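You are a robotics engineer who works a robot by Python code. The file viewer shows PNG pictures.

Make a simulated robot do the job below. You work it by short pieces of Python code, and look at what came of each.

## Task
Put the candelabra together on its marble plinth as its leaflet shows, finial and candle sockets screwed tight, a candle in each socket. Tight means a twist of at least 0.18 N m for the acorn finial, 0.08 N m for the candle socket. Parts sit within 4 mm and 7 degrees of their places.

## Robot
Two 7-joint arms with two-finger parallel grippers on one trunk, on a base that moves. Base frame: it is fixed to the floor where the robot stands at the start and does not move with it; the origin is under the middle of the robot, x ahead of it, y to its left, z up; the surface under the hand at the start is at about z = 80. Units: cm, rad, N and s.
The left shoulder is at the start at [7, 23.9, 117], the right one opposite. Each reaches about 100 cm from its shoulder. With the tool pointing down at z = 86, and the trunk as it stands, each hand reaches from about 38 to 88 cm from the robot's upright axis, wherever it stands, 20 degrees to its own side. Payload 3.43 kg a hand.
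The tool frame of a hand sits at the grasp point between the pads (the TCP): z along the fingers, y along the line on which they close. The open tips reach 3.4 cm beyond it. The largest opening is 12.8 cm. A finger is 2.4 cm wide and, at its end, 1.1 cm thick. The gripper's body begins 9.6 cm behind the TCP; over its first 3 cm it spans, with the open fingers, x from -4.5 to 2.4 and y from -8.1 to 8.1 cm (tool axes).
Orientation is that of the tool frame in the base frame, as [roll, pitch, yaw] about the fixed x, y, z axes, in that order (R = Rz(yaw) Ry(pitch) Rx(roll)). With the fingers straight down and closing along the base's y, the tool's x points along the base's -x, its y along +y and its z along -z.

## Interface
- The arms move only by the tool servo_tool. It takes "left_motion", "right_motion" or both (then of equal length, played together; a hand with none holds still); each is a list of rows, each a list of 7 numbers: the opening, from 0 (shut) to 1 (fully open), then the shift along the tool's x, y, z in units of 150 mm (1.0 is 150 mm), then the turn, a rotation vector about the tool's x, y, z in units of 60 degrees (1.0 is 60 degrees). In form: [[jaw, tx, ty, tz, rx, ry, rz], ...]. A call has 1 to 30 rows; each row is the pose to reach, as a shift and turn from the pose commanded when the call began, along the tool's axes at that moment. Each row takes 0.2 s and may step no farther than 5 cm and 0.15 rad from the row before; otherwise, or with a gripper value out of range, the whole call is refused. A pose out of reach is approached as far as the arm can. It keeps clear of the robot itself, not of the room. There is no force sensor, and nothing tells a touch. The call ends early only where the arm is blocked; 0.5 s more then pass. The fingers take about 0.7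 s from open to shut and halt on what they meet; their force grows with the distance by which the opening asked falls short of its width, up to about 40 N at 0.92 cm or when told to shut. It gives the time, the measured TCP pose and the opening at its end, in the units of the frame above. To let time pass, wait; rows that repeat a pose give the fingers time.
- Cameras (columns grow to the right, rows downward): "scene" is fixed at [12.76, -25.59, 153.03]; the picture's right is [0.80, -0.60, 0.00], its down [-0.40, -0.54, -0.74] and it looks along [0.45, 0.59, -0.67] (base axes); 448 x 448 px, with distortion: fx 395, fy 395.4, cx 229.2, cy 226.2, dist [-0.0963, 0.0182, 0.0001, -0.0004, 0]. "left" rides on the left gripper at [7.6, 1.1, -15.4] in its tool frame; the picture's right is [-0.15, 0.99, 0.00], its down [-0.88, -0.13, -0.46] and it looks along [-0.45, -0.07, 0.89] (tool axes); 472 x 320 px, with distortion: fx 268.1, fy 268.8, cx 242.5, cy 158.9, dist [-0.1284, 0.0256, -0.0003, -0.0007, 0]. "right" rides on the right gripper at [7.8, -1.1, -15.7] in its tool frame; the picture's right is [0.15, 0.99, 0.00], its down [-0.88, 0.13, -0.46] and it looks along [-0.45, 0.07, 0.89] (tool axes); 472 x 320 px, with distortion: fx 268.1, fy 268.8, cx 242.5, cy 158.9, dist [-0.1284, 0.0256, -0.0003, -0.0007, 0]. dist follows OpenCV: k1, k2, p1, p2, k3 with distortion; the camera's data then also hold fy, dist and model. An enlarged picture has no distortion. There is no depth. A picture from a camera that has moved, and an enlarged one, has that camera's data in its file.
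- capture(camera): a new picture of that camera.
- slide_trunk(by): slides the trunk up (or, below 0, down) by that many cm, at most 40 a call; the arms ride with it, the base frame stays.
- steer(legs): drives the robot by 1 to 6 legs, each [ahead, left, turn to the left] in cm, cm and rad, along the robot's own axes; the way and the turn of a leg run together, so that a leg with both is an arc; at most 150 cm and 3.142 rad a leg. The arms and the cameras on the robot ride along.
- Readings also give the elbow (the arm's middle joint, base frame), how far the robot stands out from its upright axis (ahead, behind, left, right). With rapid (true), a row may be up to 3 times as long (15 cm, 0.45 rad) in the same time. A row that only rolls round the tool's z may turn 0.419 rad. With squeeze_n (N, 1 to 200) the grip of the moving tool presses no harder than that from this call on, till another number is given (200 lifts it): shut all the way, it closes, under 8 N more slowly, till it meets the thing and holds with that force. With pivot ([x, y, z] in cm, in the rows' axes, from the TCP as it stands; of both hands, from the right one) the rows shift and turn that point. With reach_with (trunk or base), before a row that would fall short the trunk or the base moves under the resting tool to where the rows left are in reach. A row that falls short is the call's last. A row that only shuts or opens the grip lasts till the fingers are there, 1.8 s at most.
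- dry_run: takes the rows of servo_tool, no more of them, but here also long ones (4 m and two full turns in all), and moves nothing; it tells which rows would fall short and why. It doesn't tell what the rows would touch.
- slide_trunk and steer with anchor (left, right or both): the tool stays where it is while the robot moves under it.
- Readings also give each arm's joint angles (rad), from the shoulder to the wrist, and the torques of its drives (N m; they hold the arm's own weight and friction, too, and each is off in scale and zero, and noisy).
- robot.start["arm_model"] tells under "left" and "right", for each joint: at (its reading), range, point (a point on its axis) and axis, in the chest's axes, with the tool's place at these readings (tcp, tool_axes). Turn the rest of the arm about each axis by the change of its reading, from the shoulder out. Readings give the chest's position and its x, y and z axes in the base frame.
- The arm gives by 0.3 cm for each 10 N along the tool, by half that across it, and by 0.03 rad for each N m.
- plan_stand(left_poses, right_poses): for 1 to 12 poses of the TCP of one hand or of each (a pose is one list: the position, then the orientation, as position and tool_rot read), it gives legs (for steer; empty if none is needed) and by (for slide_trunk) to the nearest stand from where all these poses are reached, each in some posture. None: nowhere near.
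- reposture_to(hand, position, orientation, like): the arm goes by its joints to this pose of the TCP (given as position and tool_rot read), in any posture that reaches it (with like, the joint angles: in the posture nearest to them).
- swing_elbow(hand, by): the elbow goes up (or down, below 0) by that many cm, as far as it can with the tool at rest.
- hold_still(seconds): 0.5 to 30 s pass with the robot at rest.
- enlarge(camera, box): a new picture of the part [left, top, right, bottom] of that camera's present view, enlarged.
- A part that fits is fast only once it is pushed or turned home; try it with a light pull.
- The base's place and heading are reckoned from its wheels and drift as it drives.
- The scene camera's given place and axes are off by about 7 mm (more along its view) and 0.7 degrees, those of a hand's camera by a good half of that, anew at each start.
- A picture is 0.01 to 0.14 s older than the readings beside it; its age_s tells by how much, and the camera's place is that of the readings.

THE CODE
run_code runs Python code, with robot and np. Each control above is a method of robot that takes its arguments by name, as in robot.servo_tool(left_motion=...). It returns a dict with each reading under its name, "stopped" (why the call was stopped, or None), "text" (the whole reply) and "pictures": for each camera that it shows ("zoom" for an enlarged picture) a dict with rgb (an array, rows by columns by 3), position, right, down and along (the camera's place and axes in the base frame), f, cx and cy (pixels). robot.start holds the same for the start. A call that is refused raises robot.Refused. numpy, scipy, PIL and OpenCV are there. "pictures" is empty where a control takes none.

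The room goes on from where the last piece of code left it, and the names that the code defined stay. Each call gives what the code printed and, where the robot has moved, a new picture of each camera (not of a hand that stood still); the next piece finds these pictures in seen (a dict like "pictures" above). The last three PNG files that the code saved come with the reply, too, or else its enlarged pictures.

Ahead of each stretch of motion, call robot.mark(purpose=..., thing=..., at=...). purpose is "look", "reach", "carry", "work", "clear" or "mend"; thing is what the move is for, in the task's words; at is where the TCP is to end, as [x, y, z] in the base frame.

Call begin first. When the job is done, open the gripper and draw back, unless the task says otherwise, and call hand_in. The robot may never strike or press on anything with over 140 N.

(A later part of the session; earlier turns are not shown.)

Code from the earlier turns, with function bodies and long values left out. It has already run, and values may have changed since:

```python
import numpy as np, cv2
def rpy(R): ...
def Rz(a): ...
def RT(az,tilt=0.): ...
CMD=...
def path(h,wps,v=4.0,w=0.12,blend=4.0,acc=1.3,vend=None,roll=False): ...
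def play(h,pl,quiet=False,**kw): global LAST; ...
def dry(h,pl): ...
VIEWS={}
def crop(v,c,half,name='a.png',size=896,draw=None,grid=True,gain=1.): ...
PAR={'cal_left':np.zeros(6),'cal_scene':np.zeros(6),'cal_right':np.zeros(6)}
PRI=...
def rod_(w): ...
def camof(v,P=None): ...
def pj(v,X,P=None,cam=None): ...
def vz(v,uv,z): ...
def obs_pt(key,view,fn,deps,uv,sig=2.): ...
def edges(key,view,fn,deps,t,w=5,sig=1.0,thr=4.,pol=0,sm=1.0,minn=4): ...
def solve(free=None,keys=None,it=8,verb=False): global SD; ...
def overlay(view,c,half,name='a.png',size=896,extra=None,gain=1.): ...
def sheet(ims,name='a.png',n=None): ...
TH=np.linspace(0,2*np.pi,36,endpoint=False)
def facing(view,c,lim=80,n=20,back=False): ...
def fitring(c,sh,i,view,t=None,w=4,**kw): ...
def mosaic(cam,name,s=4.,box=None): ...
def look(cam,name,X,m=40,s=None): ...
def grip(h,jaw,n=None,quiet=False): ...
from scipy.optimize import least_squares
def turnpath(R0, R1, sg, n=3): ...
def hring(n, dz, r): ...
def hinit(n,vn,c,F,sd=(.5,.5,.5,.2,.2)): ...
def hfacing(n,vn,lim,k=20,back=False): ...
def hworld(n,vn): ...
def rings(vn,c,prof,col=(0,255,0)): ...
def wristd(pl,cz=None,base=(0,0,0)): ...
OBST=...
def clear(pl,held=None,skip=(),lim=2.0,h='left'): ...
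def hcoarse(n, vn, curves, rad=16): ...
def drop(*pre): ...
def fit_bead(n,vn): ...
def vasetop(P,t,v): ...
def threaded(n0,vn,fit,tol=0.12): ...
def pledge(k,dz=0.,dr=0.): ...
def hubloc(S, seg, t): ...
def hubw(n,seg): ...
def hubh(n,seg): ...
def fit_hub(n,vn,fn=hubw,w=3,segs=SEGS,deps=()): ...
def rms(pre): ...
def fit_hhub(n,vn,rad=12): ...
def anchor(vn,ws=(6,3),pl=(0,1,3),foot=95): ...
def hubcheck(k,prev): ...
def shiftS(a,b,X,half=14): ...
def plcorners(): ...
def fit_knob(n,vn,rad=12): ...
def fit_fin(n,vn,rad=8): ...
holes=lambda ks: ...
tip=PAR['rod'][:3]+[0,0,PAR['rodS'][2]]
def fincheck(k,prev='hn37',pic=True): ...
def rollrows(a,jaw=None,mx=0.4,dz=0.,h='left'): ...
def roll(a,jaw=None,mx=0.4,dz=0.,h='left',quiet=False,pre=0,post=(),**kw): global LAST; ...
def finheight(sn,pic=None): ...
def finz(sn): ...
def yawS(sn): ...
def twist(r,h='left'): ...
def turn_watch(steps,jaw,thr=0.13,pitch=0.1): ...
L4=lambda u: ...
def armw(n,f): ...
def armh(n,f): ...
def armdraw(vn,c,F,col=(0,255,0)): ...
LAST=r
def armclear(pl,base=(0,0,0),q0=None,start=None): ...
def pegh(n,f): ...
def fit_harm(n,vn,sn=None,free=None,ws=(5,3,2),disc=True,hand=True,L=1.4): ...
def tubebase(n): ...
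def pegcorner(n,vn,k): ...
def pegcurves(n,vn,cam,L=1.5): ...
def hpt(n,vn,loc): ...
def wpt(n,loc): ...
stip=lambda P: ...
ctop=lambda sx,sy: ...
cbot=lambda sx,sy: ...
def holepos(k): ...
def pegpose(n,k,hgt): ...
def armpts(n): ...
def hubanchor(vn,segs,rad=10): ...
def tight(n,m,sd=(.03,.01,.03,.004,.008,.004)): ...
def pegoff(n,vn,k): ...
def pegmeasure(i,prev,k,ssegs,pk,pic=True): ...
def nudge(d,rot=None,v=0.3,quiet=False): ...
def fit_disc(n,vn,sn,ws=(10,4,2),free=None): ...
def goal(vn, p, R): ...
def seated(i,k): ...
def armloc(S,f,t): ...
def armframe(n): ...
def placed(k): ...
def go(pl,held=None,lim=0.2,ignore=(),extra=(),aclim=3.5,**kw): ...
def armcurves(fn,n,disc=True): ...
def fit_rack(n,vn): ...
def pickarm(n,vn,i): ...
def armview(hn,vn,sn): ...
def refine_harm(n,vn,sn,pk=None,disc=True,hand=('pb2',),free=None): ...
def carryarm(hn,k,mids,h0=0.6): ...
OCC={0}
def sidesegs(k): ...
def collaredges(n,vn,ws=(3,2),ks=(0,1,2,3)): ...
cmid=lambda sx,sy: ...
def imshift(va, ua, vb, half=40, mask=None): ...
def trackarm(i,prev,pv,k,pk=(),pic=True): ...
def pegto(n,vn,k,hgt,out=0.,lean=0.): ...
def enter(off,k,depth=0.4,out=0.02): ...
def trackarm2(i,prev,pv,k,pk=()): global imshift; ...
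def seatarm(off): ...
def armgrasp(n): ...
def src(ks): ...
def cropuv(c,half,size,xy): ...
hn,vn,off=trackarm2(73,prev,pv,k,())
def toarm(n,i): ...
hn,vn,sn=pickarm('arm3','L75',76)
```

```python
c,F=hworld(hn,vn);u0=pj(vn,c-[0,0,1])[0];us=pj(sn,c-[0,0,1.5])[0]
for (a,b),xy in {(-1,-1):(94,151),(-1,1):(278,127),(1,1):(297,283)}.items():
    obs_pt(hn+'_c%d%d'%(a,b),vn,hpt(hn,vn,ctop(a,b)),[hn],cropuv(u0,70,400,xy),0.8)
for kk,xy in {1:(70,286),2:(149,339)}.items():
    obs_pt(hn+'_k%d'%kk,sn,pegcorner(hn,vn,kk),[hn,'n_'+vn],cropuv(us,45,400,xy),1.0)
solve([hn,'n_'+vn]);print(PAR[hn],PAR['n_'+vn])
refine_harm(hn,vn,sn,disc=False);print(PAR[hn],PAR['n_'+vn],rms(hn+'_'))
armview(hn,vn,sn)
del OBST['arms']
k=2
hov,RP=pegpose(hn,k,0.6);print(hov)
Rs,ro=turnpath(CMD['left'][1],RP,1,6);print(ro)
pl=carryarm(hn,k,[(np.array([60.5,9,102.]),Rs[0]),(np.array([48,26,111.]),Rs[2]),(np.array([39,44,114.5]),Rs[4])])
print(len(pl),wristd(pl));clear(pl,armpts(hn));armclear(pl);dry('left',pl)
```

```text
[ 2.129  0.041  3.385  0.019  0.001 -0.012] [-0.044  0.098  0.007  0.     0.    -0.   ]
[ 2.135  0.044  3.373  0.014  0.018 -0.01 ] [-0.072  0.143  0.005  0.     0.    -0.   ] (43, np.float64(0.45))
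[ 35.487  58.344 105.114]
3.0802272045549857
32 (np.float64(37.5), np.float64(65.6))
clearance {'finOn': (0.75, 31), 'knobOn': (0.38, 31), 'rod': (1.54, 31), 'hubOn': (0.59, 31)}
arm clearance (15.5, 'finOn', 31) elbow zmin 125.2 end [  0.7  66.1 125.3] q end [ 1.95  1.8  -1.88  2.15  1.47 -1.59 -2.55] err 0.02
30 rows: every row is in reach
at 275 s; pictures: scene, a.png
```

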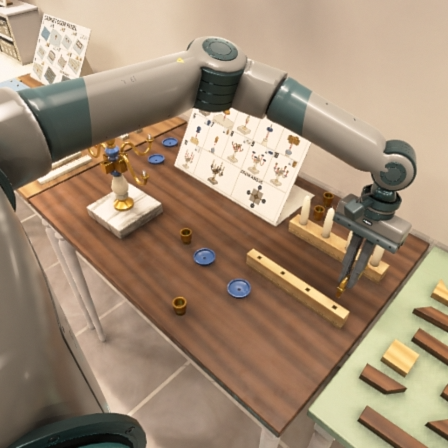

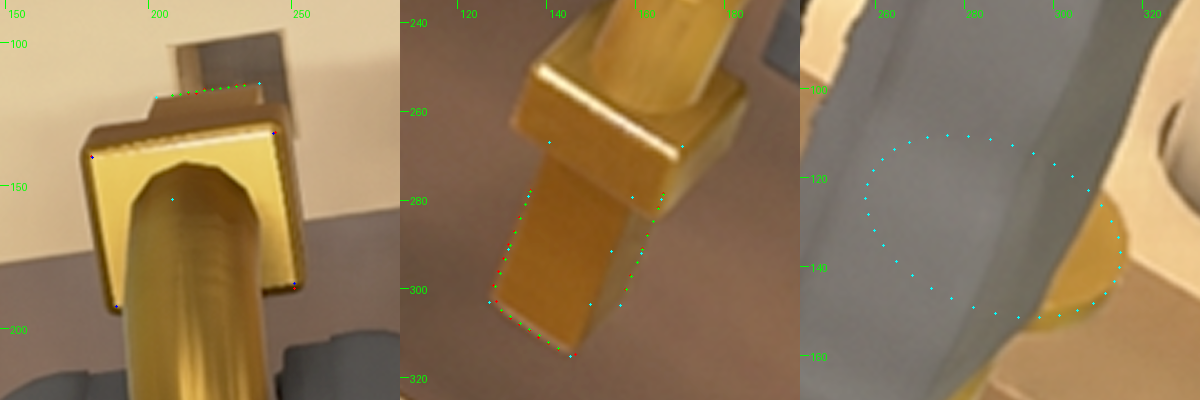

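```python
u=Rz(PAR['hubOn'][3]+k*np.pi/2)@[1,0,0]
w=[(np.array([60.5,9,102.]),Rs[0],None),(np.array([48,26,111.]),Rs[2],None),(np.array([39,44,114.]),Rs[4],None),(hov+1.6*u+[0,0,7.6],RP,None,3.5),(hov+0.7*u+[0,0,2.2],RP,None,2.2),(hov,RP,None,1.2)]
pl=path('left',w,acc=1.0,w=0.148,blend=3);print(len(pl))
robot.mark(purpose='carry',thing='candelabra arm',at=[float(x) for x in hov])
ok=go(pl,armpts(hn))
if ok:
    prev,pv=hn,vn
    vn,sn,hn='L77','S77','ha77';X=holepos(k)
    look('left',vn,[X,tip+[0,0,3.5],tip-[0,0,8],X+[0,0,3.5]],50);look('scene',sn,[X+[0,0,3.5],X+10*u+[0,0,4],X+10*u,X-[0,0,2]],16)
    print(hubanchor(vn,sidesegs(k)),PAR['n_'+vn]);tight(hn,prev,(.06,.01,.06,.003,.03,.003));off,dR=pegoff(hn,vn,k)
    armview(hn,vn,sn)
```

```text
30
clearance {'finOn': (0.75, 29), 'knobOn': (0.38, 29), 'rod': (1.54, 29), 'hubOn': (0.59, 29)}
arm clearance (15.5, 'finOn', 29) elbow zmin 125.2 end [  0.7  66.1 125.3] q end [ 1.94  1.8  -1.87  2.15  1.47 -1.59 -2.55] err 0.02
30 rows: every row is in reach
left t 282.4 pos [ 35.46  58.31 105.2 ] err [-0.027 -0.034  0.086] rot err [ 0.002 -0.002 -0.001] open 0.85 stopped None
   q [1.946, 1.813, -1.843, 2.171, 1.477, -1.618, -2.541] tau [4.25, -7.17, 10.92, -1.7, -0.3, -0.15, 0.04] elbow [0.48, 66.31, 124.49] chest [0.29, 0.13, 128.08]
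L77 tcp [ 35.391  58.283 105.169] e [-0.096 -0.06   0.055] [ 0.002 -0.002  0.   ] open 0.85
[-1.  5.] [ 0.099 -0.006 -0.043  0.    -0.     0.   ]
peg off [ 0.016 -0.053  0.619] rot [ 0.002 -0.002  0.001] n [ 0.099 -0.006 -0.043  0.    -0.     0.   ]
at 282 s; pictures: scene, left, a.png
```

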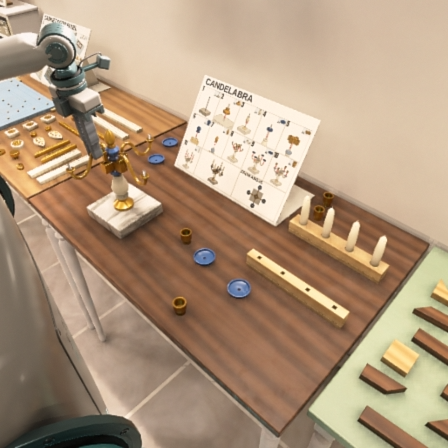

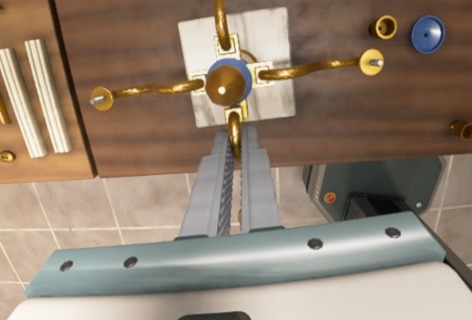

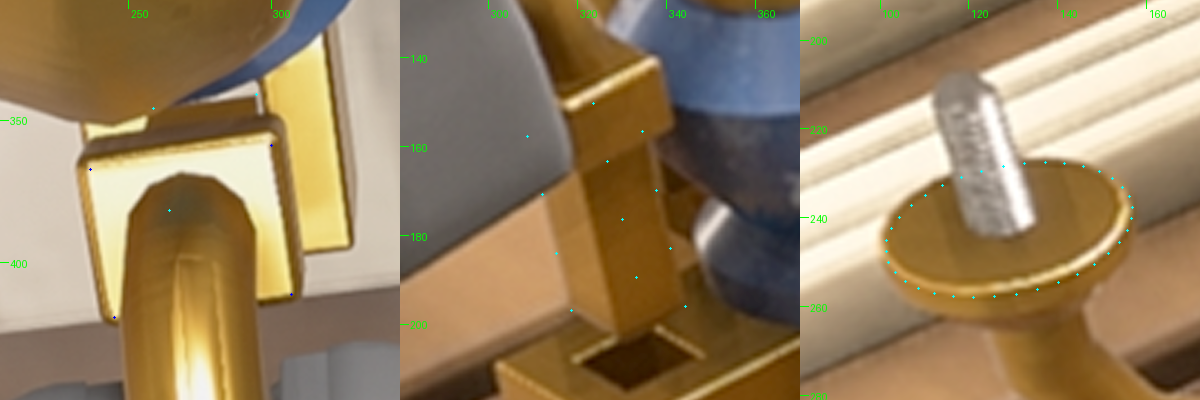

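```python
refine_harm(hn,vn,sn,hand=());print(PAR[hn],PAR['n_'+vn],rms(hn+'_'));off,dR=pegoff(hn,vn,k)
p_,R_=pegto(hn,vn,k,0.22,0.02)
robot.mark(purpose='carry',thing='candelabra arm',at=[float(x) for x in p_])
play('left',path('left',[(p_,R_,None,0.3)],acc=0.3))
def track3(i,prev,k):
    vn,sn,hn='L%d'%i,'S%d'%i,'ha%d'%i;X=holepos(k);u=Rz(PAR['hubOn'][3]+k*np.pi/2)@[1,0,0]
    look('left',vn,[X,tip+[0,0,3.5],tip-[0,0,8],X+[0,0,3.5]],50);look('scene',sn,[X+[0,0,3.5],X+10*u+[0,0,4],X+10*u,X-[0,0,2]],16)
    print(hubanchor(vn,sidesegs(k)),PAR['n_'+vn]);tight(hn,prev,(.02,.01,.02,.003,.01,.003));off,dR=pegoff(hn,vn,k)
    armview(hn,vn,sn);return hn,vn,sn,off
hn,vn,sn,off=track3(78,hn,k)
```

```text
[ 2.15   0.045  3.373  0.015  0.012 -0.013] [ 0.099 -0.004 -0.039 -0.    -0.    -0.   ] (48, np.float64(0.59))
peg off [ 0.015 -0.056  0.625] rot [-0.     0.004 -0.002] n [ 0.099 -0.004 -0.039 -0.    -0.    -0.   ]
left t 283.4 pos [ 35.39  58.52 104.74] err [-0.043  0.131  0.04 ] rot err [-0.001  0.003 -0.003] open 0.85 stopped None
   q [1.941, 1.817, -1.848, 2.169, 1.471, -1.607, -2.546] tau [4.09, -6.24, 10.58, -1.72, -0.48, -0.02, 0.01] elbow [0.34, 66.35, 124.71] chest [0.28, 0.14, 128.08]
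L78 tcp [ 35.362  58.503 104.7  ] e [-0.071  0.114 -0.   ] [-0.     0.002 -0.003] open 0.85
[-6.  2.] [ 0.049 -0.101 -0.027 -0.    -0.     0.   ]
peg off [-0.066  0.051  0.166] rot [-0.003  0.004 -0.003] n [ 0.049 -0.101 -0.027 -0.    -0.     0.   ]
at 283 s; pictures: scene, left, a.png
```

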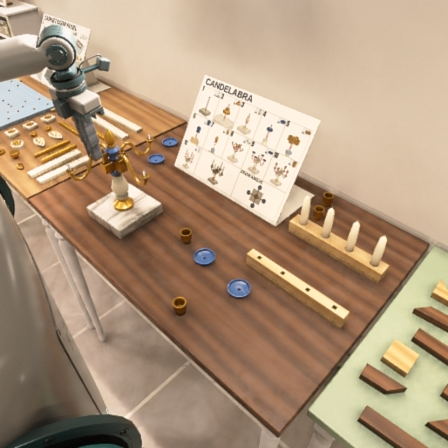

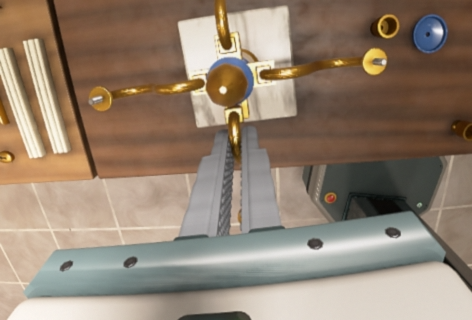

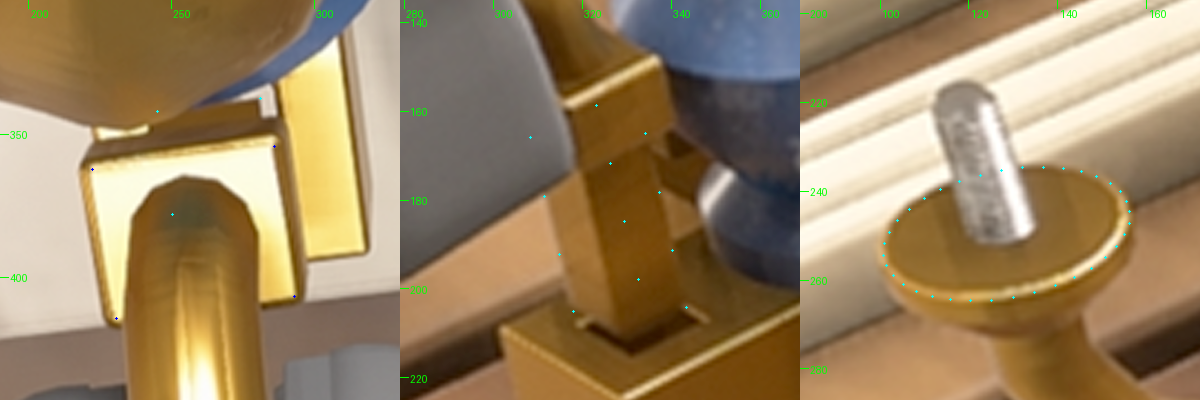

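```python
robot.mark(purpose='work',thing='candelabra arm',at=[35.4,58.4,102.3])
r=enter(off,k,0.45,0.0)
hn,vn,sn,off=track3(79,hn,k)
```

```text
left t 284.4 pos [ 35.46  58.35 104.25] err [-0.038  0.012  0.166] rot err [ 0.003 -0.001 -0.003] open 0.85 stopped None
   q [1.93, 1.819, -1.859, 2.175, 1.457, -1.587, -2.543] tau [3.58, -5.56, 9.92, -1.27, -0.19, -0.4, 0.0] elbow [0.21, 65.95, 124.49] chest [0.31, 0.15, 128.08]
L79 tcp [ 35.354  58.421 104.184] e [-0.144  0.083  0.099] [ 0.003 -0.001 -0.002] open 0.85
[-8.  4.] [ 0.091 -0.123 -0.063 -0.    -0.    -0.   ]
peg off [-0.013 -0.031 -0.377] rot [ 0.001  0.001 -0.002] n [ 0.091 -0.123 -0.063 -0.    -0.    -0.   ]
at 284 s; pictures: scene, left, a.png
```

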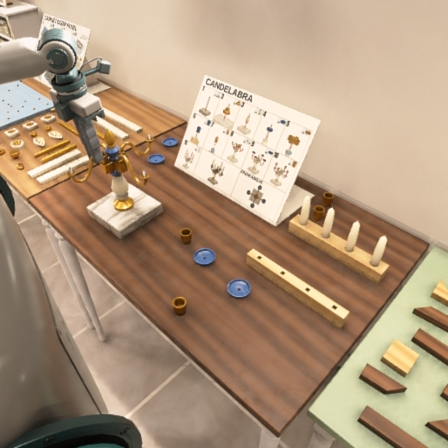

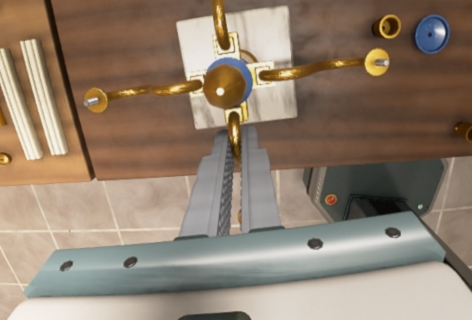

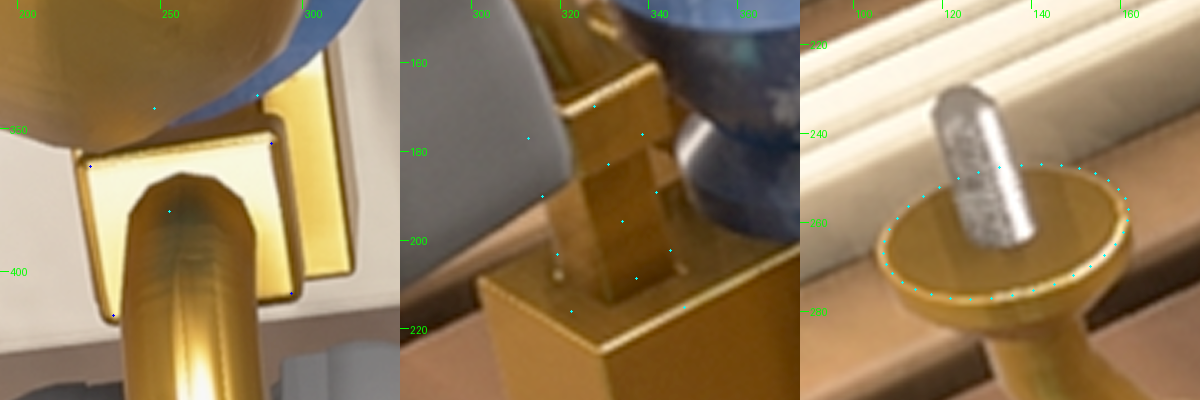

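```python
r=seatarm(off)
robot.mark(purpose='clear',thing='candelabra arm',at=[35.4,58.4,102.3])
grip('left',2.4)
placed(2);OCC.add(2);seated(80,2)
look('left','L80',[holepos(2),tip+[0,0,3.5]]+[PAR['hubOn'][:3]+Rz(PAR['hubOn'][3]+j*np.pi/2)@[11.95,0,0.5] for j in (1,2,3)],25)
```

```text
left t 285.8 pos [ 35.46  58.25 102.49] err [-0.044 -0.103  0.368] rot err [ 0.006 -0.003 -0.003] open 0.85 stopped None
   q [1.901, 1.819, -1.888, 2.171, 1.428, -1.532, -2.539] tau [1.65, -6.12, 7.48, -1.79, 0.15, -0.07, 0.08] elbow [0.25, 66.15, 124.67] chest [0.18, 0.03, 128.01]
left t 286.7 pos [ 35.45  58.19 102.  ] err [-0.054 -0.163 -0.122] rot err [-0.003  0.002 -0.003] open 2.38 stopped None
   q [1.897, 1.817, -1.895, 2.168, 1.431, -1.525, -2.541] tau [3.55, -5.58, 10.56, -1.72, -0.48, -0.08, -0.04] elbow [0.17, 66.25, 124.74] chest [0.21, 0.09, 127.98]
L80 tcp [ 35.478  58.176 102.012] e [-0.026 -0.177 -0.11 ] [-0.002  0.002 -0.002] open 2.38
at 287 s; pictures: scene, left, a.png
```

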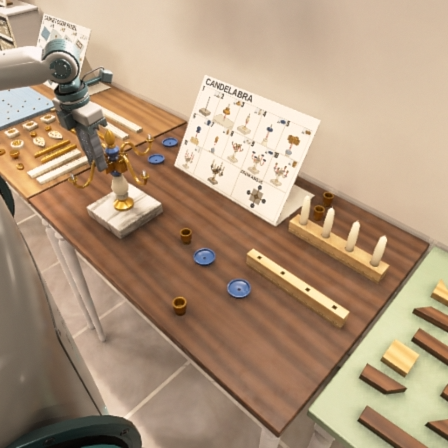

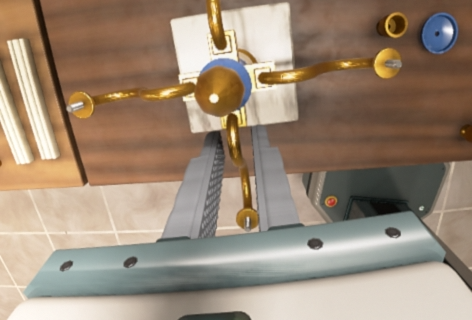

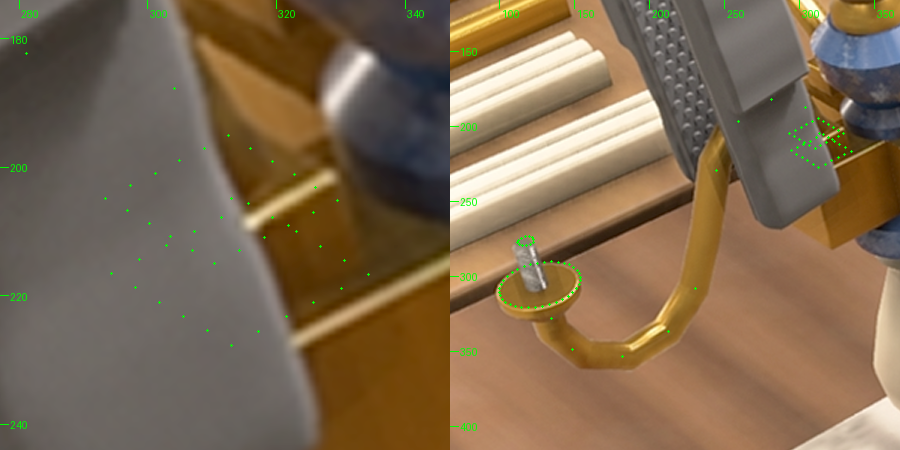

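```python
print(LAST['text'])
print([ (k,v['cam'] if 'cam' in v else None) for k,v in list(VIEWS.items())[-12:]])
print(VIEWS['L80'].keys())
ST=[PAR['hubOn'][:3]+Rz(PAR['hubOn'][3]+j*np.pi/2)@[11.95,0,0.2] for j in range(4)]
look('scene','S81',ST+[x+[0,0,3] for x in ST],20)
sheet([crop('S81',pj('S81',ST[j]+[0,0,0.4])[0],45,None,300,rings('S81',ST[j],[(0,1.08),(1.45,0.21)]),gain=1.2) for j in range(4)]+[crop('L80',pj('L80',ST[j]+[0,0,0.4])[0],75,None,300,rings('L80',ST[j],[(0,1.08),(1.45,0.21)]),gain=1.0) for j in (1,2,3)],n=4)
```

```text
time: 286.7
left_position: [35.45, 58.19, 102.0]
left_tool_rot: [-3.13, -0.105, 0.237]
left_opening: 2.38
left_joint angles: [1.897, 1.817, -1.895, 2.168, 1.431, -1.525, -2.541]
left_joint torques: [3.55, -5.58, 10.56, -1.72, -0.48, -0.08, -0.04]
left_elbow: [0.17, 66.25, 124.74]
right_position: [37.76, -32.12, 122.19]
right_tool_rot: [3.139, -0.004, 2.791]
right_opening: 12.8
right_joint angles: [1.864, 1.155, -1.286, 2.353, -1.08, 1.862, -1.503]
right_joint torques: [13.72, -4.46, 8.18, -3.72, -0.11, 0.03, 0.09]
right_elbow: [25.89, -61.78, 134.67]
left joints allow a turn about the tool's z of: [0.349, -5.585]
trunk travel left (down, up): [-76.2, 17.8]
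robot x, y, heading: [0.18, 0.09, 0.001]
stands out: [43.6, 29.9, 73.4, 69.1]
chest position: [0.21, 0.09, 127.98]
chest axes: [[1.0, -0.0001, -0.0018], [0.0001, 1.0, -0.0005], [0.0018, 0.0005, 1.0]]
[('S74', 'scene'), ('L75', 'left'), ('L76', 'left'), ('S76', 'scene'), ('L77', 'left'), ('S77', 'scene'), ('L78', 'left'), ('S78', 'scene'), ('L79', 'left'), ('S79', 'scene'), ('S80', 'scene'), ('L80', 'left')]
dict_keys(['cam', 'rgb', 'f', 'cx', 'cy', 'position', 'right', 'down', 'along', 'name', 'tp', 'tR', 'open', 'q', 'cmd', 'rd', 'cd'])
at 287 s; pictures: a.png
```

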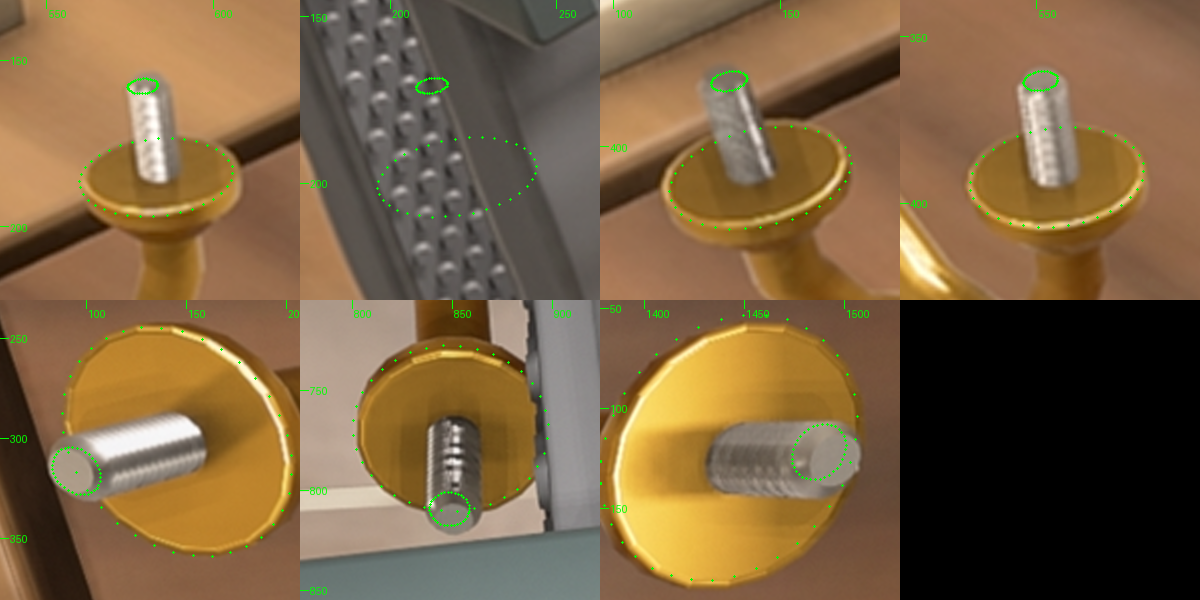

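```python
def stF(P,n):return rod_([P[n][3],P[n][4],0])
def stw(n,iz,ir):
    def f(P,t,v):
        z=P['stS'][iz] if iz is not None else 0.;r=P['stS'][ir]
        return P[n][:3]+np.stack([r*np.cos(t),r*np.sin(t),0*t+z],1)@stF(P,n).T
    return f
def stsil(n,sg):
    def f(P,t,v):
        F=stF(P,n);d=P[n][:3]-camof(v,P)[0];s=np.cross(d,F[:,2]);s/=np.linalg.norm(s)
        return P[n][:3]+sg*P['stS'][3]*s+t[:,None]*F[:,2]
    return f
PAR['stS']=np.array([1.09,1.45,0.21,0.3,-0.04]);PRI['stS']=(PAR['stS'].copy(),np.array([.03,.05,.03,.02,.01]))
for j in range(4):
    a=PAR['hubOn'][3]+j*np.pi/2;PAR['st%d'%j]=np.r_[ST[j]+Rz(a)@[0.03,0,-0.03],Rz(a)[:2,:2]@[0,0.02]];PRI['st%d'%j]=(PAR['st%d'%j].copy(),np.array([.2,.2,.2,.03,.03]))
def fit_stud(j,vn,w=3,disc=True):
    n='st%d'%j;c=PAR[n][:3];hand=VIEWS[vn]['cam']!='scene'
    if disc:
        t=facing(vn,c,0,1,True)[0]+np.radians(np.r_[np.linspace(-100,-30,9),np.linspace(30,100,9)])
        edges(n+'_d',vn,stw(n,4,0),[n,'stS'],t,w=w,thr=2,minn=3)
    for sg in (-1,1):edges(n+'_s%d'%sg,vn,stsil(n,sg),[n,'stS'],np.linspace(0.15,1.25,9),w=w,thr=2,minn=3)
    if hand:edges(n+'_t',vn,stw(n,1,2),[n,'stS'],facing(vn,c,60,9,True),w=w,thr=2,minn=3)
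hubanchor('L80',[(j,s) for j in (0,1,3) for s in ('end','s+','s-')]);print(PAR['n_L80'])
look('scene','S82',[ST[1],ST[1]+[0,0,3]],20)
for w_ in (5,3,2):
    for j in (0,2,3):fit_stud(j,'S81',w=min(w_,3))
    for j in (1,2,3):fit_stud(j,'L80',w=w_+1)
    solve(['st0','st1','st2','st3','stS','n_L80'])
for j in range(4):
    q=PAR['st%d'%j];H=Rz(PAR['hubOn'][3]+j*np.pi/2);print(j,q,H.T@(q[:3]-PAR['hubOn'][:3]),H[:2,:2].T@q[3:],rms('st%d'%j))
print(PAR['stS'],PAR['n_L80'])
ims=[overlay('S81',PAR['st%d'%j][:3]+[0,0,.4],40,None,300,gain=1.2) for j in (0,2,3)]+[overlay('L80',PAR['st%d'%j][:3]+[0,0,.4],75,None,300) for j in (1,2,3)]
look('scene','S83',[PAR[n_][:3] for n_ in ('pan1h','pan2h','sA','sB')],20)
ims+=[crop('S83',pj('S83',PAR[n_][:3]+[0,0,dz_])[0],80,None,300,gain=1.3) for n_,dz_ in (('pan1h',0),('sA',-1.7))]
sheet(ims,n=4)
for n_ in ('pan1h','pan2h','pan3h','pan4h','sA','sB'):print(n_,PAR[n_])
```

```text
[ 0.02   0.039  0.006  0.    -0.     0.   ]
0 [52.15  62.257 98.898 -0.012  0.006] [12.05  -0.003  0.258] [-0.01   0.009] (36, np.float64(0.33))
1 [37.652 71.412 98.59  -0.044 -0.001] [12.208 -0.012 -0.051] [0.009 0.043] (45, np.float64(0.56))
2 [28.69  56.824 98.914  0.017  0.005] [12.03  -0.038  0.273] [-0.018 -0.001] (81, np.float64(0.63))
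3 [43.088 47.813 98.914  0.004  0.002] [12.009 -0.057  0.273] [-0.001  0.004] (81, np.float64(0.37))
[ 1.064  1.45   0.212  0.292 -0.04 ] [ 0.02   0.044  0.06   0.     0.001 -0.001]
pan1h [49.682 19.213 80.407]
pan2h [48.798 32.178 80.403]
pan3h [60.487 78.371 80.359]
pan4h [69.614 85.026 80.358]
sA [35.619 22.165 83.512]
sB [48.437 40.043 83.5  ]
at 287 s; pictures: a.png
```

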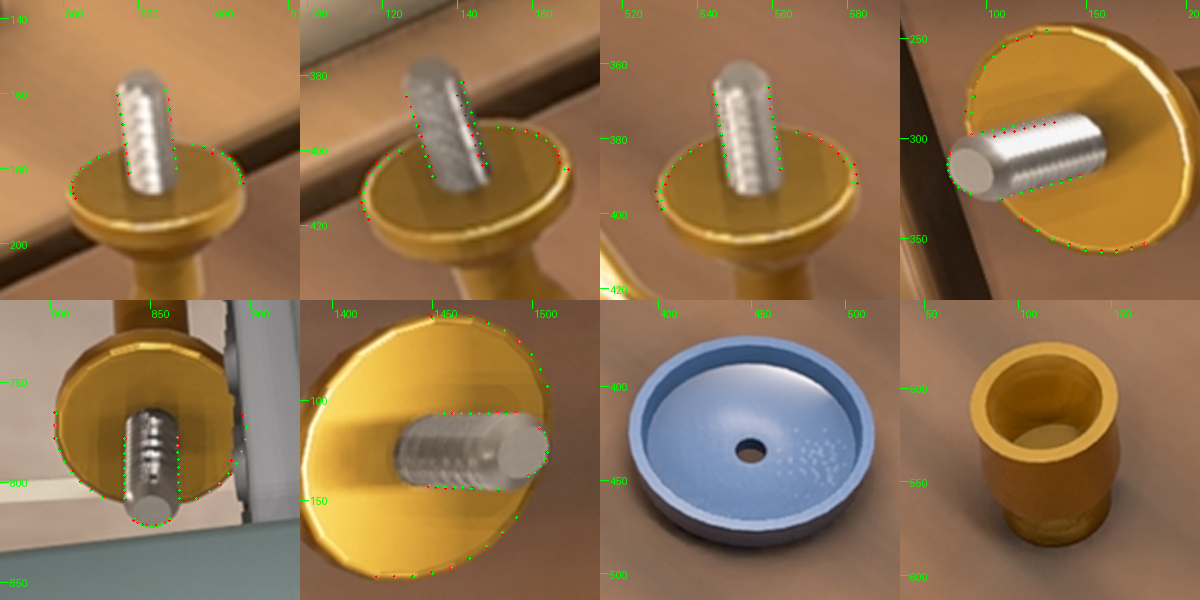

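```python
v=mosaic('left','Lb',2.,[250,130,472,250]);mosaic('scene','Sb',2.,[0,200,448,448])
print(v['rgb'].shape,VIEWS['Sb']['rgb'].shape)
def gridpts(vn,z,xs,ys,col):
    return [(pj(vn,np.array([[x,y,z] for y in np.arange(ys[0],ys[-1]+.1,1.)])),col) for x in xs]+[(pj(vn,np.array([[x,y,z] for x in np.arange(xs[0],xs[-1]+.1,1.)])),col) for y in ys]
h_,w_=v['rgb'].shape[:2]
im1=crop('Lb',(w_/2,h_/2),w_/2,None,600,gridpts('Lb',25,[0,10,20,30,40],[-30,0,30],(0,255,0)),gain=1.6)
h_,w_=VIEWS['Sb']['rgb'].shape[:2]
im2=crop('Sb',(w_/2,h_/2),w_/2,None,600,gridpts('Sb',25,[10,20,30,40],[-10,0,10,20,30,40],(0,255,0)),gain=1.3)
sheet([im1,im2])
def wd(p,R,b,cz):
    s=Rz(b[2])@[7,23.9,0]+[b[0],b[1],cz];return round(float(np.linalg.norm(p-23.6*R[:,2]-s)),1)
for nm,p in (('pan3',[60.5,78.4,83.5]),('pan4',[69.6,85,83.5]),('sC',[90.7,29.8,85]),('sD',[84,27,85])):
    az=np.degrees(np.arctan2(p[1]-23.9,p[0]-7))
    print(nm,[(t,wd(np.array(p),RT(az,t),(0,0,0),115)) for t in (0,10,15,20,25,30)])
print(robot.plan_stand(left_poses=[list(map(float,np.r_[p,rpy(RT(30,0))])) for p in ([69.6,85,83.5],[90.7,29.8,85],[79.5,4,92],[28.8,56.8,104],[43,47.8,104],[35.6,22,85])])['text'])
```

```text
Lb tcp [ 35.478  58.176 102.012] e [-0.026 -0.177 -0.11 ] [-0.002  0.002 -0.002] open 2.38
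(341, 504, 3) (527, 952, 3)
pan3 [(0, 76.8), (10, 72.7), (15, 70.8), (20, 68.9), (25, 67.2), (30, 65.5)]
pan4 [(0, 87.8), (10, 83.8), (15, 81.8), (20, 79.9), (25, 78.2), (30, 76.5)]
sC [(0, 84.2), (10, 80.1), (15, 78.1), (20, 76.2), (25, 74.4), (30, 72.7)]
sD [(0, 77.3), (10, 73.3), (15, 71.3), (20, 69.4), (25, 67.6), (30, 66.0)]
legs: [[7.5, 30.0, 0.0], [0.0, 0.0, -1.047]]
by: -50.0
at 287 s; pictures: scene, a.png
```

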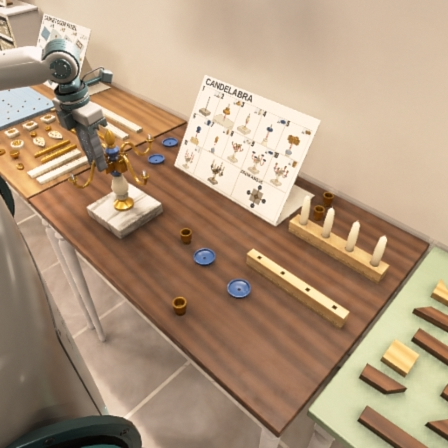

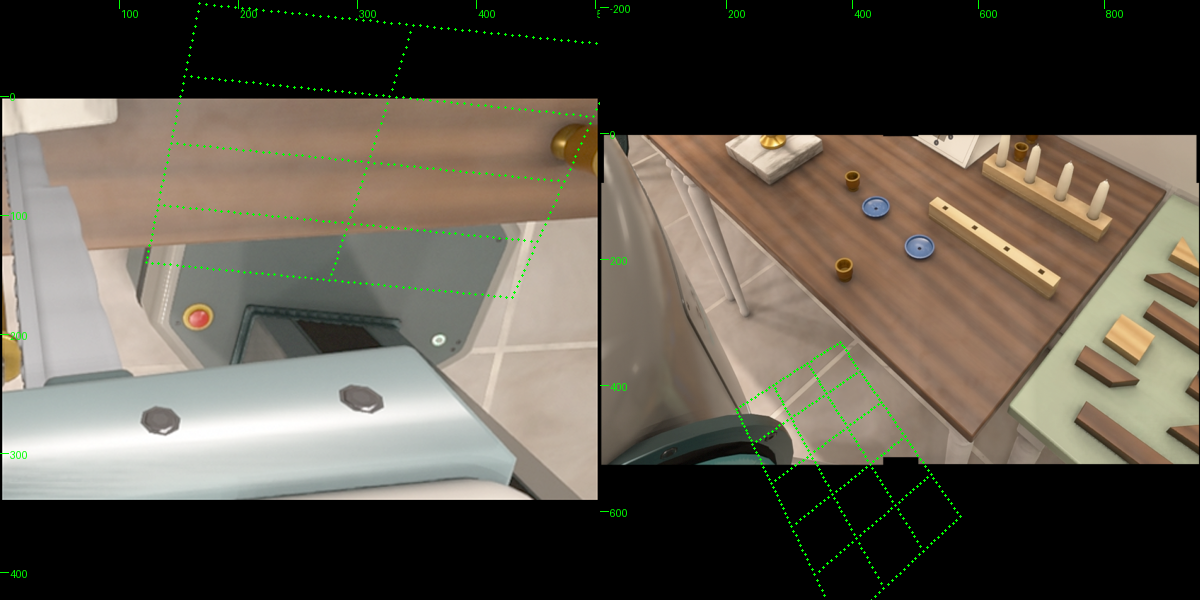

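```python
v=mosaic('scene','Sc',5.6,[265,105,400,290]);print(v['rgb'].shape)
v=mosaic('scene','Sl',2.8,[165,65,345,240]);print(v['rgb'].shape)
h_,w_=VIEWS['Sl']['rgb'].shape[:2]
sheet([crop('Sl',(w_/2,h_/2),max(w_,h_)/2,None,640,gain=1.0),crop('Sc',pj('Sc',np.array([82,27,84.]))[0],190,None,640,gain=1.2)])
```

```text
(1068, 782, 3)
(500, 515, 3)
at 287 s; pictures: a.png
```

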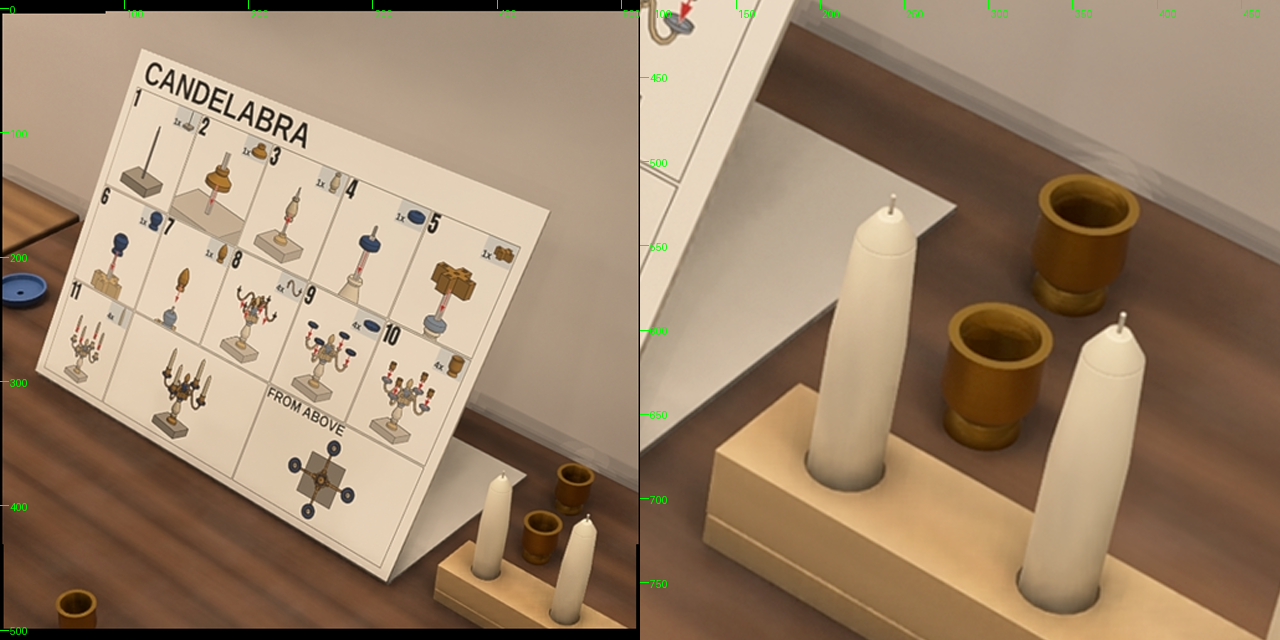

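```python
f1=lambda x,y:cropuv((w_/2,h_/2),max(w_,h_)/2,640,(x,y))
uc=pj('Sc',np.array([82,27,84.]))[0];f2=lambda x,y:cropuv(uc,190,640,(x-640,y))
BL=vz('Sl',f1(37,370),80.2);BR=vz('Sl',f1(387,581),80.2);FB=vz('Sl',f1(525,475),80.1);print(BL,BR,FB)
e=(BL-BR)/np.linalg.norm(BL-BR);nrm=np.array([e[1],-e[0],0]);print(e,nrm,np.linalg.norm(BL-BR))
def res(x):
    d=x[0]*nrm+[0,0,x[1]];return np.r_[pj('Sl',BR+d)[0]-f1(549,211),pj('Sl',BL+d)[0]-f1(142,49)]
s=least_squares(res,[10,25]);print(s.x,s.fun);TR=BR+s.x[0]*nrm+[0,0,s.x[1]];TL=BL+s.x[0]*nrm+[0,0,s.x[1]];print(TR,TL)
for xy in ((790,22),(1000,125),(1280,250)):print('far edge',vz('Sc',f2(*xy),80.03))
PAR['sC']=vz('Sc',f2(1088,204),83.5);PAR['sD']=vz('Sc',f2(1000,334),83.5)
for n_ in ('sC','sD'):PRI[n_]=(PAR[n_].copy(),np.array([.5,.5,.02]))
for w in (4,2):
    for n_ in ('sC','sD'):
        fitring(n_,'sockS',0,'Sc',facing('Sc',PAR[n_],100,20,True),w=w);fitring(n_,'sockS',1,'Sc',facing('Sc',PAR[n_],80,16),w=w)
    solve(['sC','sD'])
print(PAR['sC'],PAR['sD'],rms('sC'),rms('sD'))
hh,ww=VIEWS['Sc']['rgb'].shape[:2]
sheet([overlay('Sc',(PAR['sC']+PAR['sD'])/2-[0,0,1.5],90,None,600,gain=1.4),crop('Sc',pj('Sc',np.array([78,14,86.]))[0],330,None,600,gain=1.1)])
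```

```text
[64.057 72.373 80.2  ] [71.175 30.93  80.2  ] [89.781 34.132 80.1  ]
[-0.169  0.986  0.   ] [0.986 0.169 0.   ] 42.04978964169413
[14.876 26.059] [ 0.152  0.223 -0.099 -0.216]
[ 85.836  33.448 106.259] [ 78.718  74.891 106.259]
far edge [92.625 44.41  80.03 ]
far edge [94.155 36.206 80.03 ]
far edge [96.52  26.485 80.03 ]
[89.621 28.955 83.5  ] [82.955 26.222 83.5  ] (36, np.float64(0.15)) (36, np.float64(0.1))
at 287 s; pictures: a.png
```

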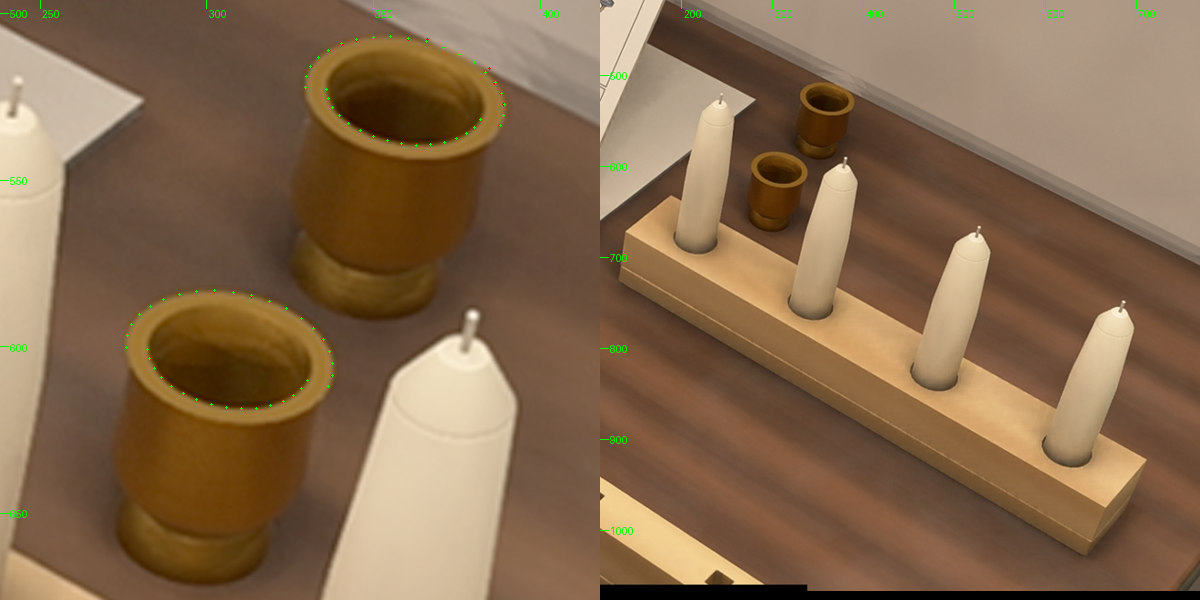

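```python
for j in range(4):
    q=PAR['st%d'%j];OBST['stud%d'%j]=('c',q[0],q[1],1.1,98,100.4)
for n_ in ('pan1h','pan2h','pan3h','pan4h'):OBST[n_]=('c',PAR[n_][0],PAR[n_][1],2.7,80,81.12)
for n_ in ('sA','sB','sC','sD'):OBST[n_]=('c',PAR[n_][0],PAR[n_][1],1.55,80,83.5)
# leaflet as a stair of boxes (it leans back)
del OBST['leaf'];mid=(BL+BR)/2
for i in range(9):
    c_=mid+nrm*(14.88*(i+0.5)/9);OBST['leaf%d'%i]=('b',c_[0],c_[1],1.2,21.1,0.17,80.2+26.06*i/9,80.4+26.06*(i+1)/9)
c_=mid+nrm*9.5;OBST['leafFoot']=('b',c_[0],c_[1],9.6,21.1,0.17,80,80.4)
c_=BR+nrm*28.5;OBST['wall']=('b',c_[0],c_[1],5,150,0.17,0,250)
ZP=83.66
def topan(n,mids,az,first=None,ignore=()):
    g=np.r_[PAR[n][:2],ZP];R=RT(az,0)
    pl=path('left',mids+[(g+[0,0,4],R,7.4,3.0),(g,R,7.4,1.0)],acc=0.9,w=0.14,blend=3);print(len(pl),wristd(pl))
    robot.mark(purpose='reach',thing='blue drip pan',at=[float(x) for x in g])
    return go(pl,ignore=('table',)+tuple(ignore),lim=0.2)
c0,R0=CMD['left'][:2]
ok=topan('pan2h',[(c0+[-0.7,-0.15,5.0],R0,2.6,2.0),(c0+[0,-7,7],RT(203,-4),3.5,3.0),(np.array([46,35,100.]),RT(240,0),7.4)],250,ignore=('hubOn','armOn2'))
if ok:
    look('left','L84',[PAR['pan2h']+d_ for d_ in ([3,3,0],[-3,-3,0],[3,-3,0],[-3,3,0])],15)
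    look('scene','S84',[PAR['pan2h']]+ST+[x+[0,0,3] for x in ST],20)
    sheet([crop('L84',pj('L84',PAR['pan2h'])[0],260,None,500,rings('L84',PAR['pan2h'],[(0,.344),(.7,2.69)])),crop('S84',pj('S84',PAR['pan2h'])[0],130,None,500,rings('S84',PAR['pan2h'],[(0,.344),(.7,2.69)]))])
```

```text
22 (np.float64(37.8), np.float64(47.4))
clearance {'hubOn': (0.42, 0), 'knobOn': (1.89, 0), 'armOn2': (0.56, 0), 'armOnb2': (0.75, 0), 'pan2h': (1.01, 21), 'table': (0.11, 21)}
arm clearance (6.7, 'stud3', 21) elbow zmin 123.3 end [ 32.9  57.4 123.3] q end [ 1.44  0.97 -2.01  1.99  1.25 -1.11 -0.81] err 0.02
22 rows: every row is in reach
left t 291.9 pos [48.8  32.23 83.79] err [0.002 0.052 0.13 ] rot err [-0.    -0.001 -0.003] open 7.34 stopped None
   q [1.47, 0.97, -2.054, 2.014, 1.244, -1.089, -0.784] tau [18.63, 3.42, 9.13, -0.71, -0.43, -0.18, 0.04] elbow [33.29, 57.56, 123.96] chest [0.4, -0.04, 127.99]
L84 tcp [48.741 32.226 83.696] e [-0.056  0.048  0.036] [-0.    -0.002 -0.003] open 7.34
at 292 s; pictures: scene, left, a.png
```

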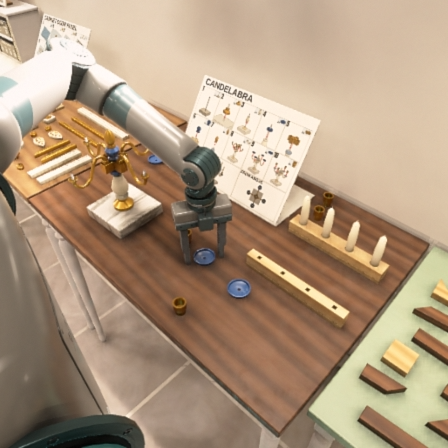

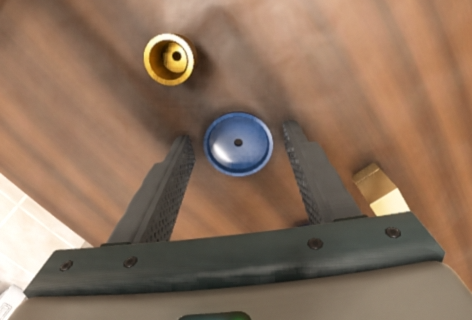

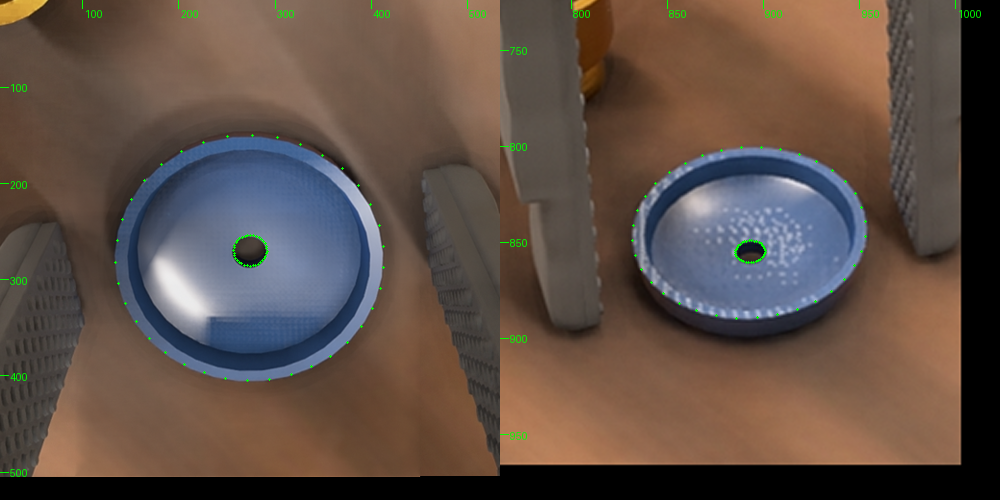

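```python
for w_ in (4,2.5):
    for j in range(4):fit_stud(j,'S84',w=w_)
    solve(['st0','st1','st2','st3','n_L80'])
def showst():
    for j in range(4):
        q=PAR['st%d'%j];H=Rz(PAR['hubOn'][3]+j*np.pi/2);print(j,q,H.T@(q[:3]-PAR['hubOn'][:3]),H[:2,:2].T@q[3:],rms('st%d'%j))
showst()
r=grip('left',4.8)
look('left','L85',[PAR['pan2h']+d_ for d_ in ([3,3,0],[-3,-3,0],[3,-3,0],[-3,3,0])],15)
def fit_hpan(n,vn,ws=(4,2.5),rad=10):
    cv={'h':(hring(n,0.,('panS',1)),hfacing(n,vn,90,14)),'h2':(hring(n,0.,('panS',1)),hfacing(n,vn,70,10,True)),'o':(hring(n,('panS',2),('panS',3)),np.r_[hfacing(n,vn,55,12,True)]),'o2':(hring(n,('panS',2),('panS',3)),np.r_[hfacing(n,vn,60,12)]),'i':(hring(n,('panS',4),('panS',5)),TH)}
    if rad:hcoarse(n,vn,list(cv.values()),rad)
    for w_ in ws:
        for k_,(fn,t) in cv.items():edges(n+'_'+k_,vn,fn,[n],t,w=w_,thr=3,minn=3)
        solve([n])
    print(n,PAR[n],rms(n+'_'))
hinit('hp85','L85',PAR['pan2h'],np.eye(3),(.3,.3,.1,.03,.03));fit_hpan('hp85','L85');print(hworld('hp85','L85'))
sheet([overlay('L85',PAR['pan2h'],170,None,450)]+[overlay('S84',PAR['st%d'%j][:3]+[0,0,.4],40,None,450,gain=1.2) for j in (1,0)])
```

```text
0 [52.15  62.257 98.898 -0.012  0.006] [12.05  -0.003  0.258] [-0.01   0.009] (36, np.float64(0.33))
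1 [37.719 71.245 98.864 -0.042 -0.002] [12.03  -0.04   0.223] [0.008 0.041] (78, np.float64(0.73))
2 [28.689 56.831 98.945  0.019  0.01 ] [12.03  -0.045  0.305] [-0.021 -0.006] (117, np.float64(0.54))
3 [43.084 47.807 98.924  0.005  0.002] [12.014 -0.063  0.283] [-0.001  0.005] (117, np.float64(0.36))
left t 292.5 pos [48.85 32.29 83.63] err [ 0.052  0.112 -0.03 ] rot err [-0.001 -0.     0.005] open 5.06 stopped None
   q [1.468, 0.97, -2.054, 2.012, 1.246, -1.089, -0.778] tau [18.78, 3.96, 9.25, -0.35, -0.28, -0.35, 0.07] elbow [33.55, 57.79, 123.61] chest [0.4, -0.04, 127.99]
L85 tcp [48.773 32.161 83.606] e [-0.025 -0.018 -0.054] [-0.001  0.     0.006] open 5.06
hp85 [-0.111 -0.015  3.235  0.007  0.007] (84, np.float64(0.41))
(array([48.72 , 32.058, 80.371]), array([[ 1.   ,  0.   ,  0.007],
       [ 0.   ,  1.   , -0.007],
       [-0.007,  0.007,  1.   ]]))
at 293 s; pictures: scene, left, a.png
```

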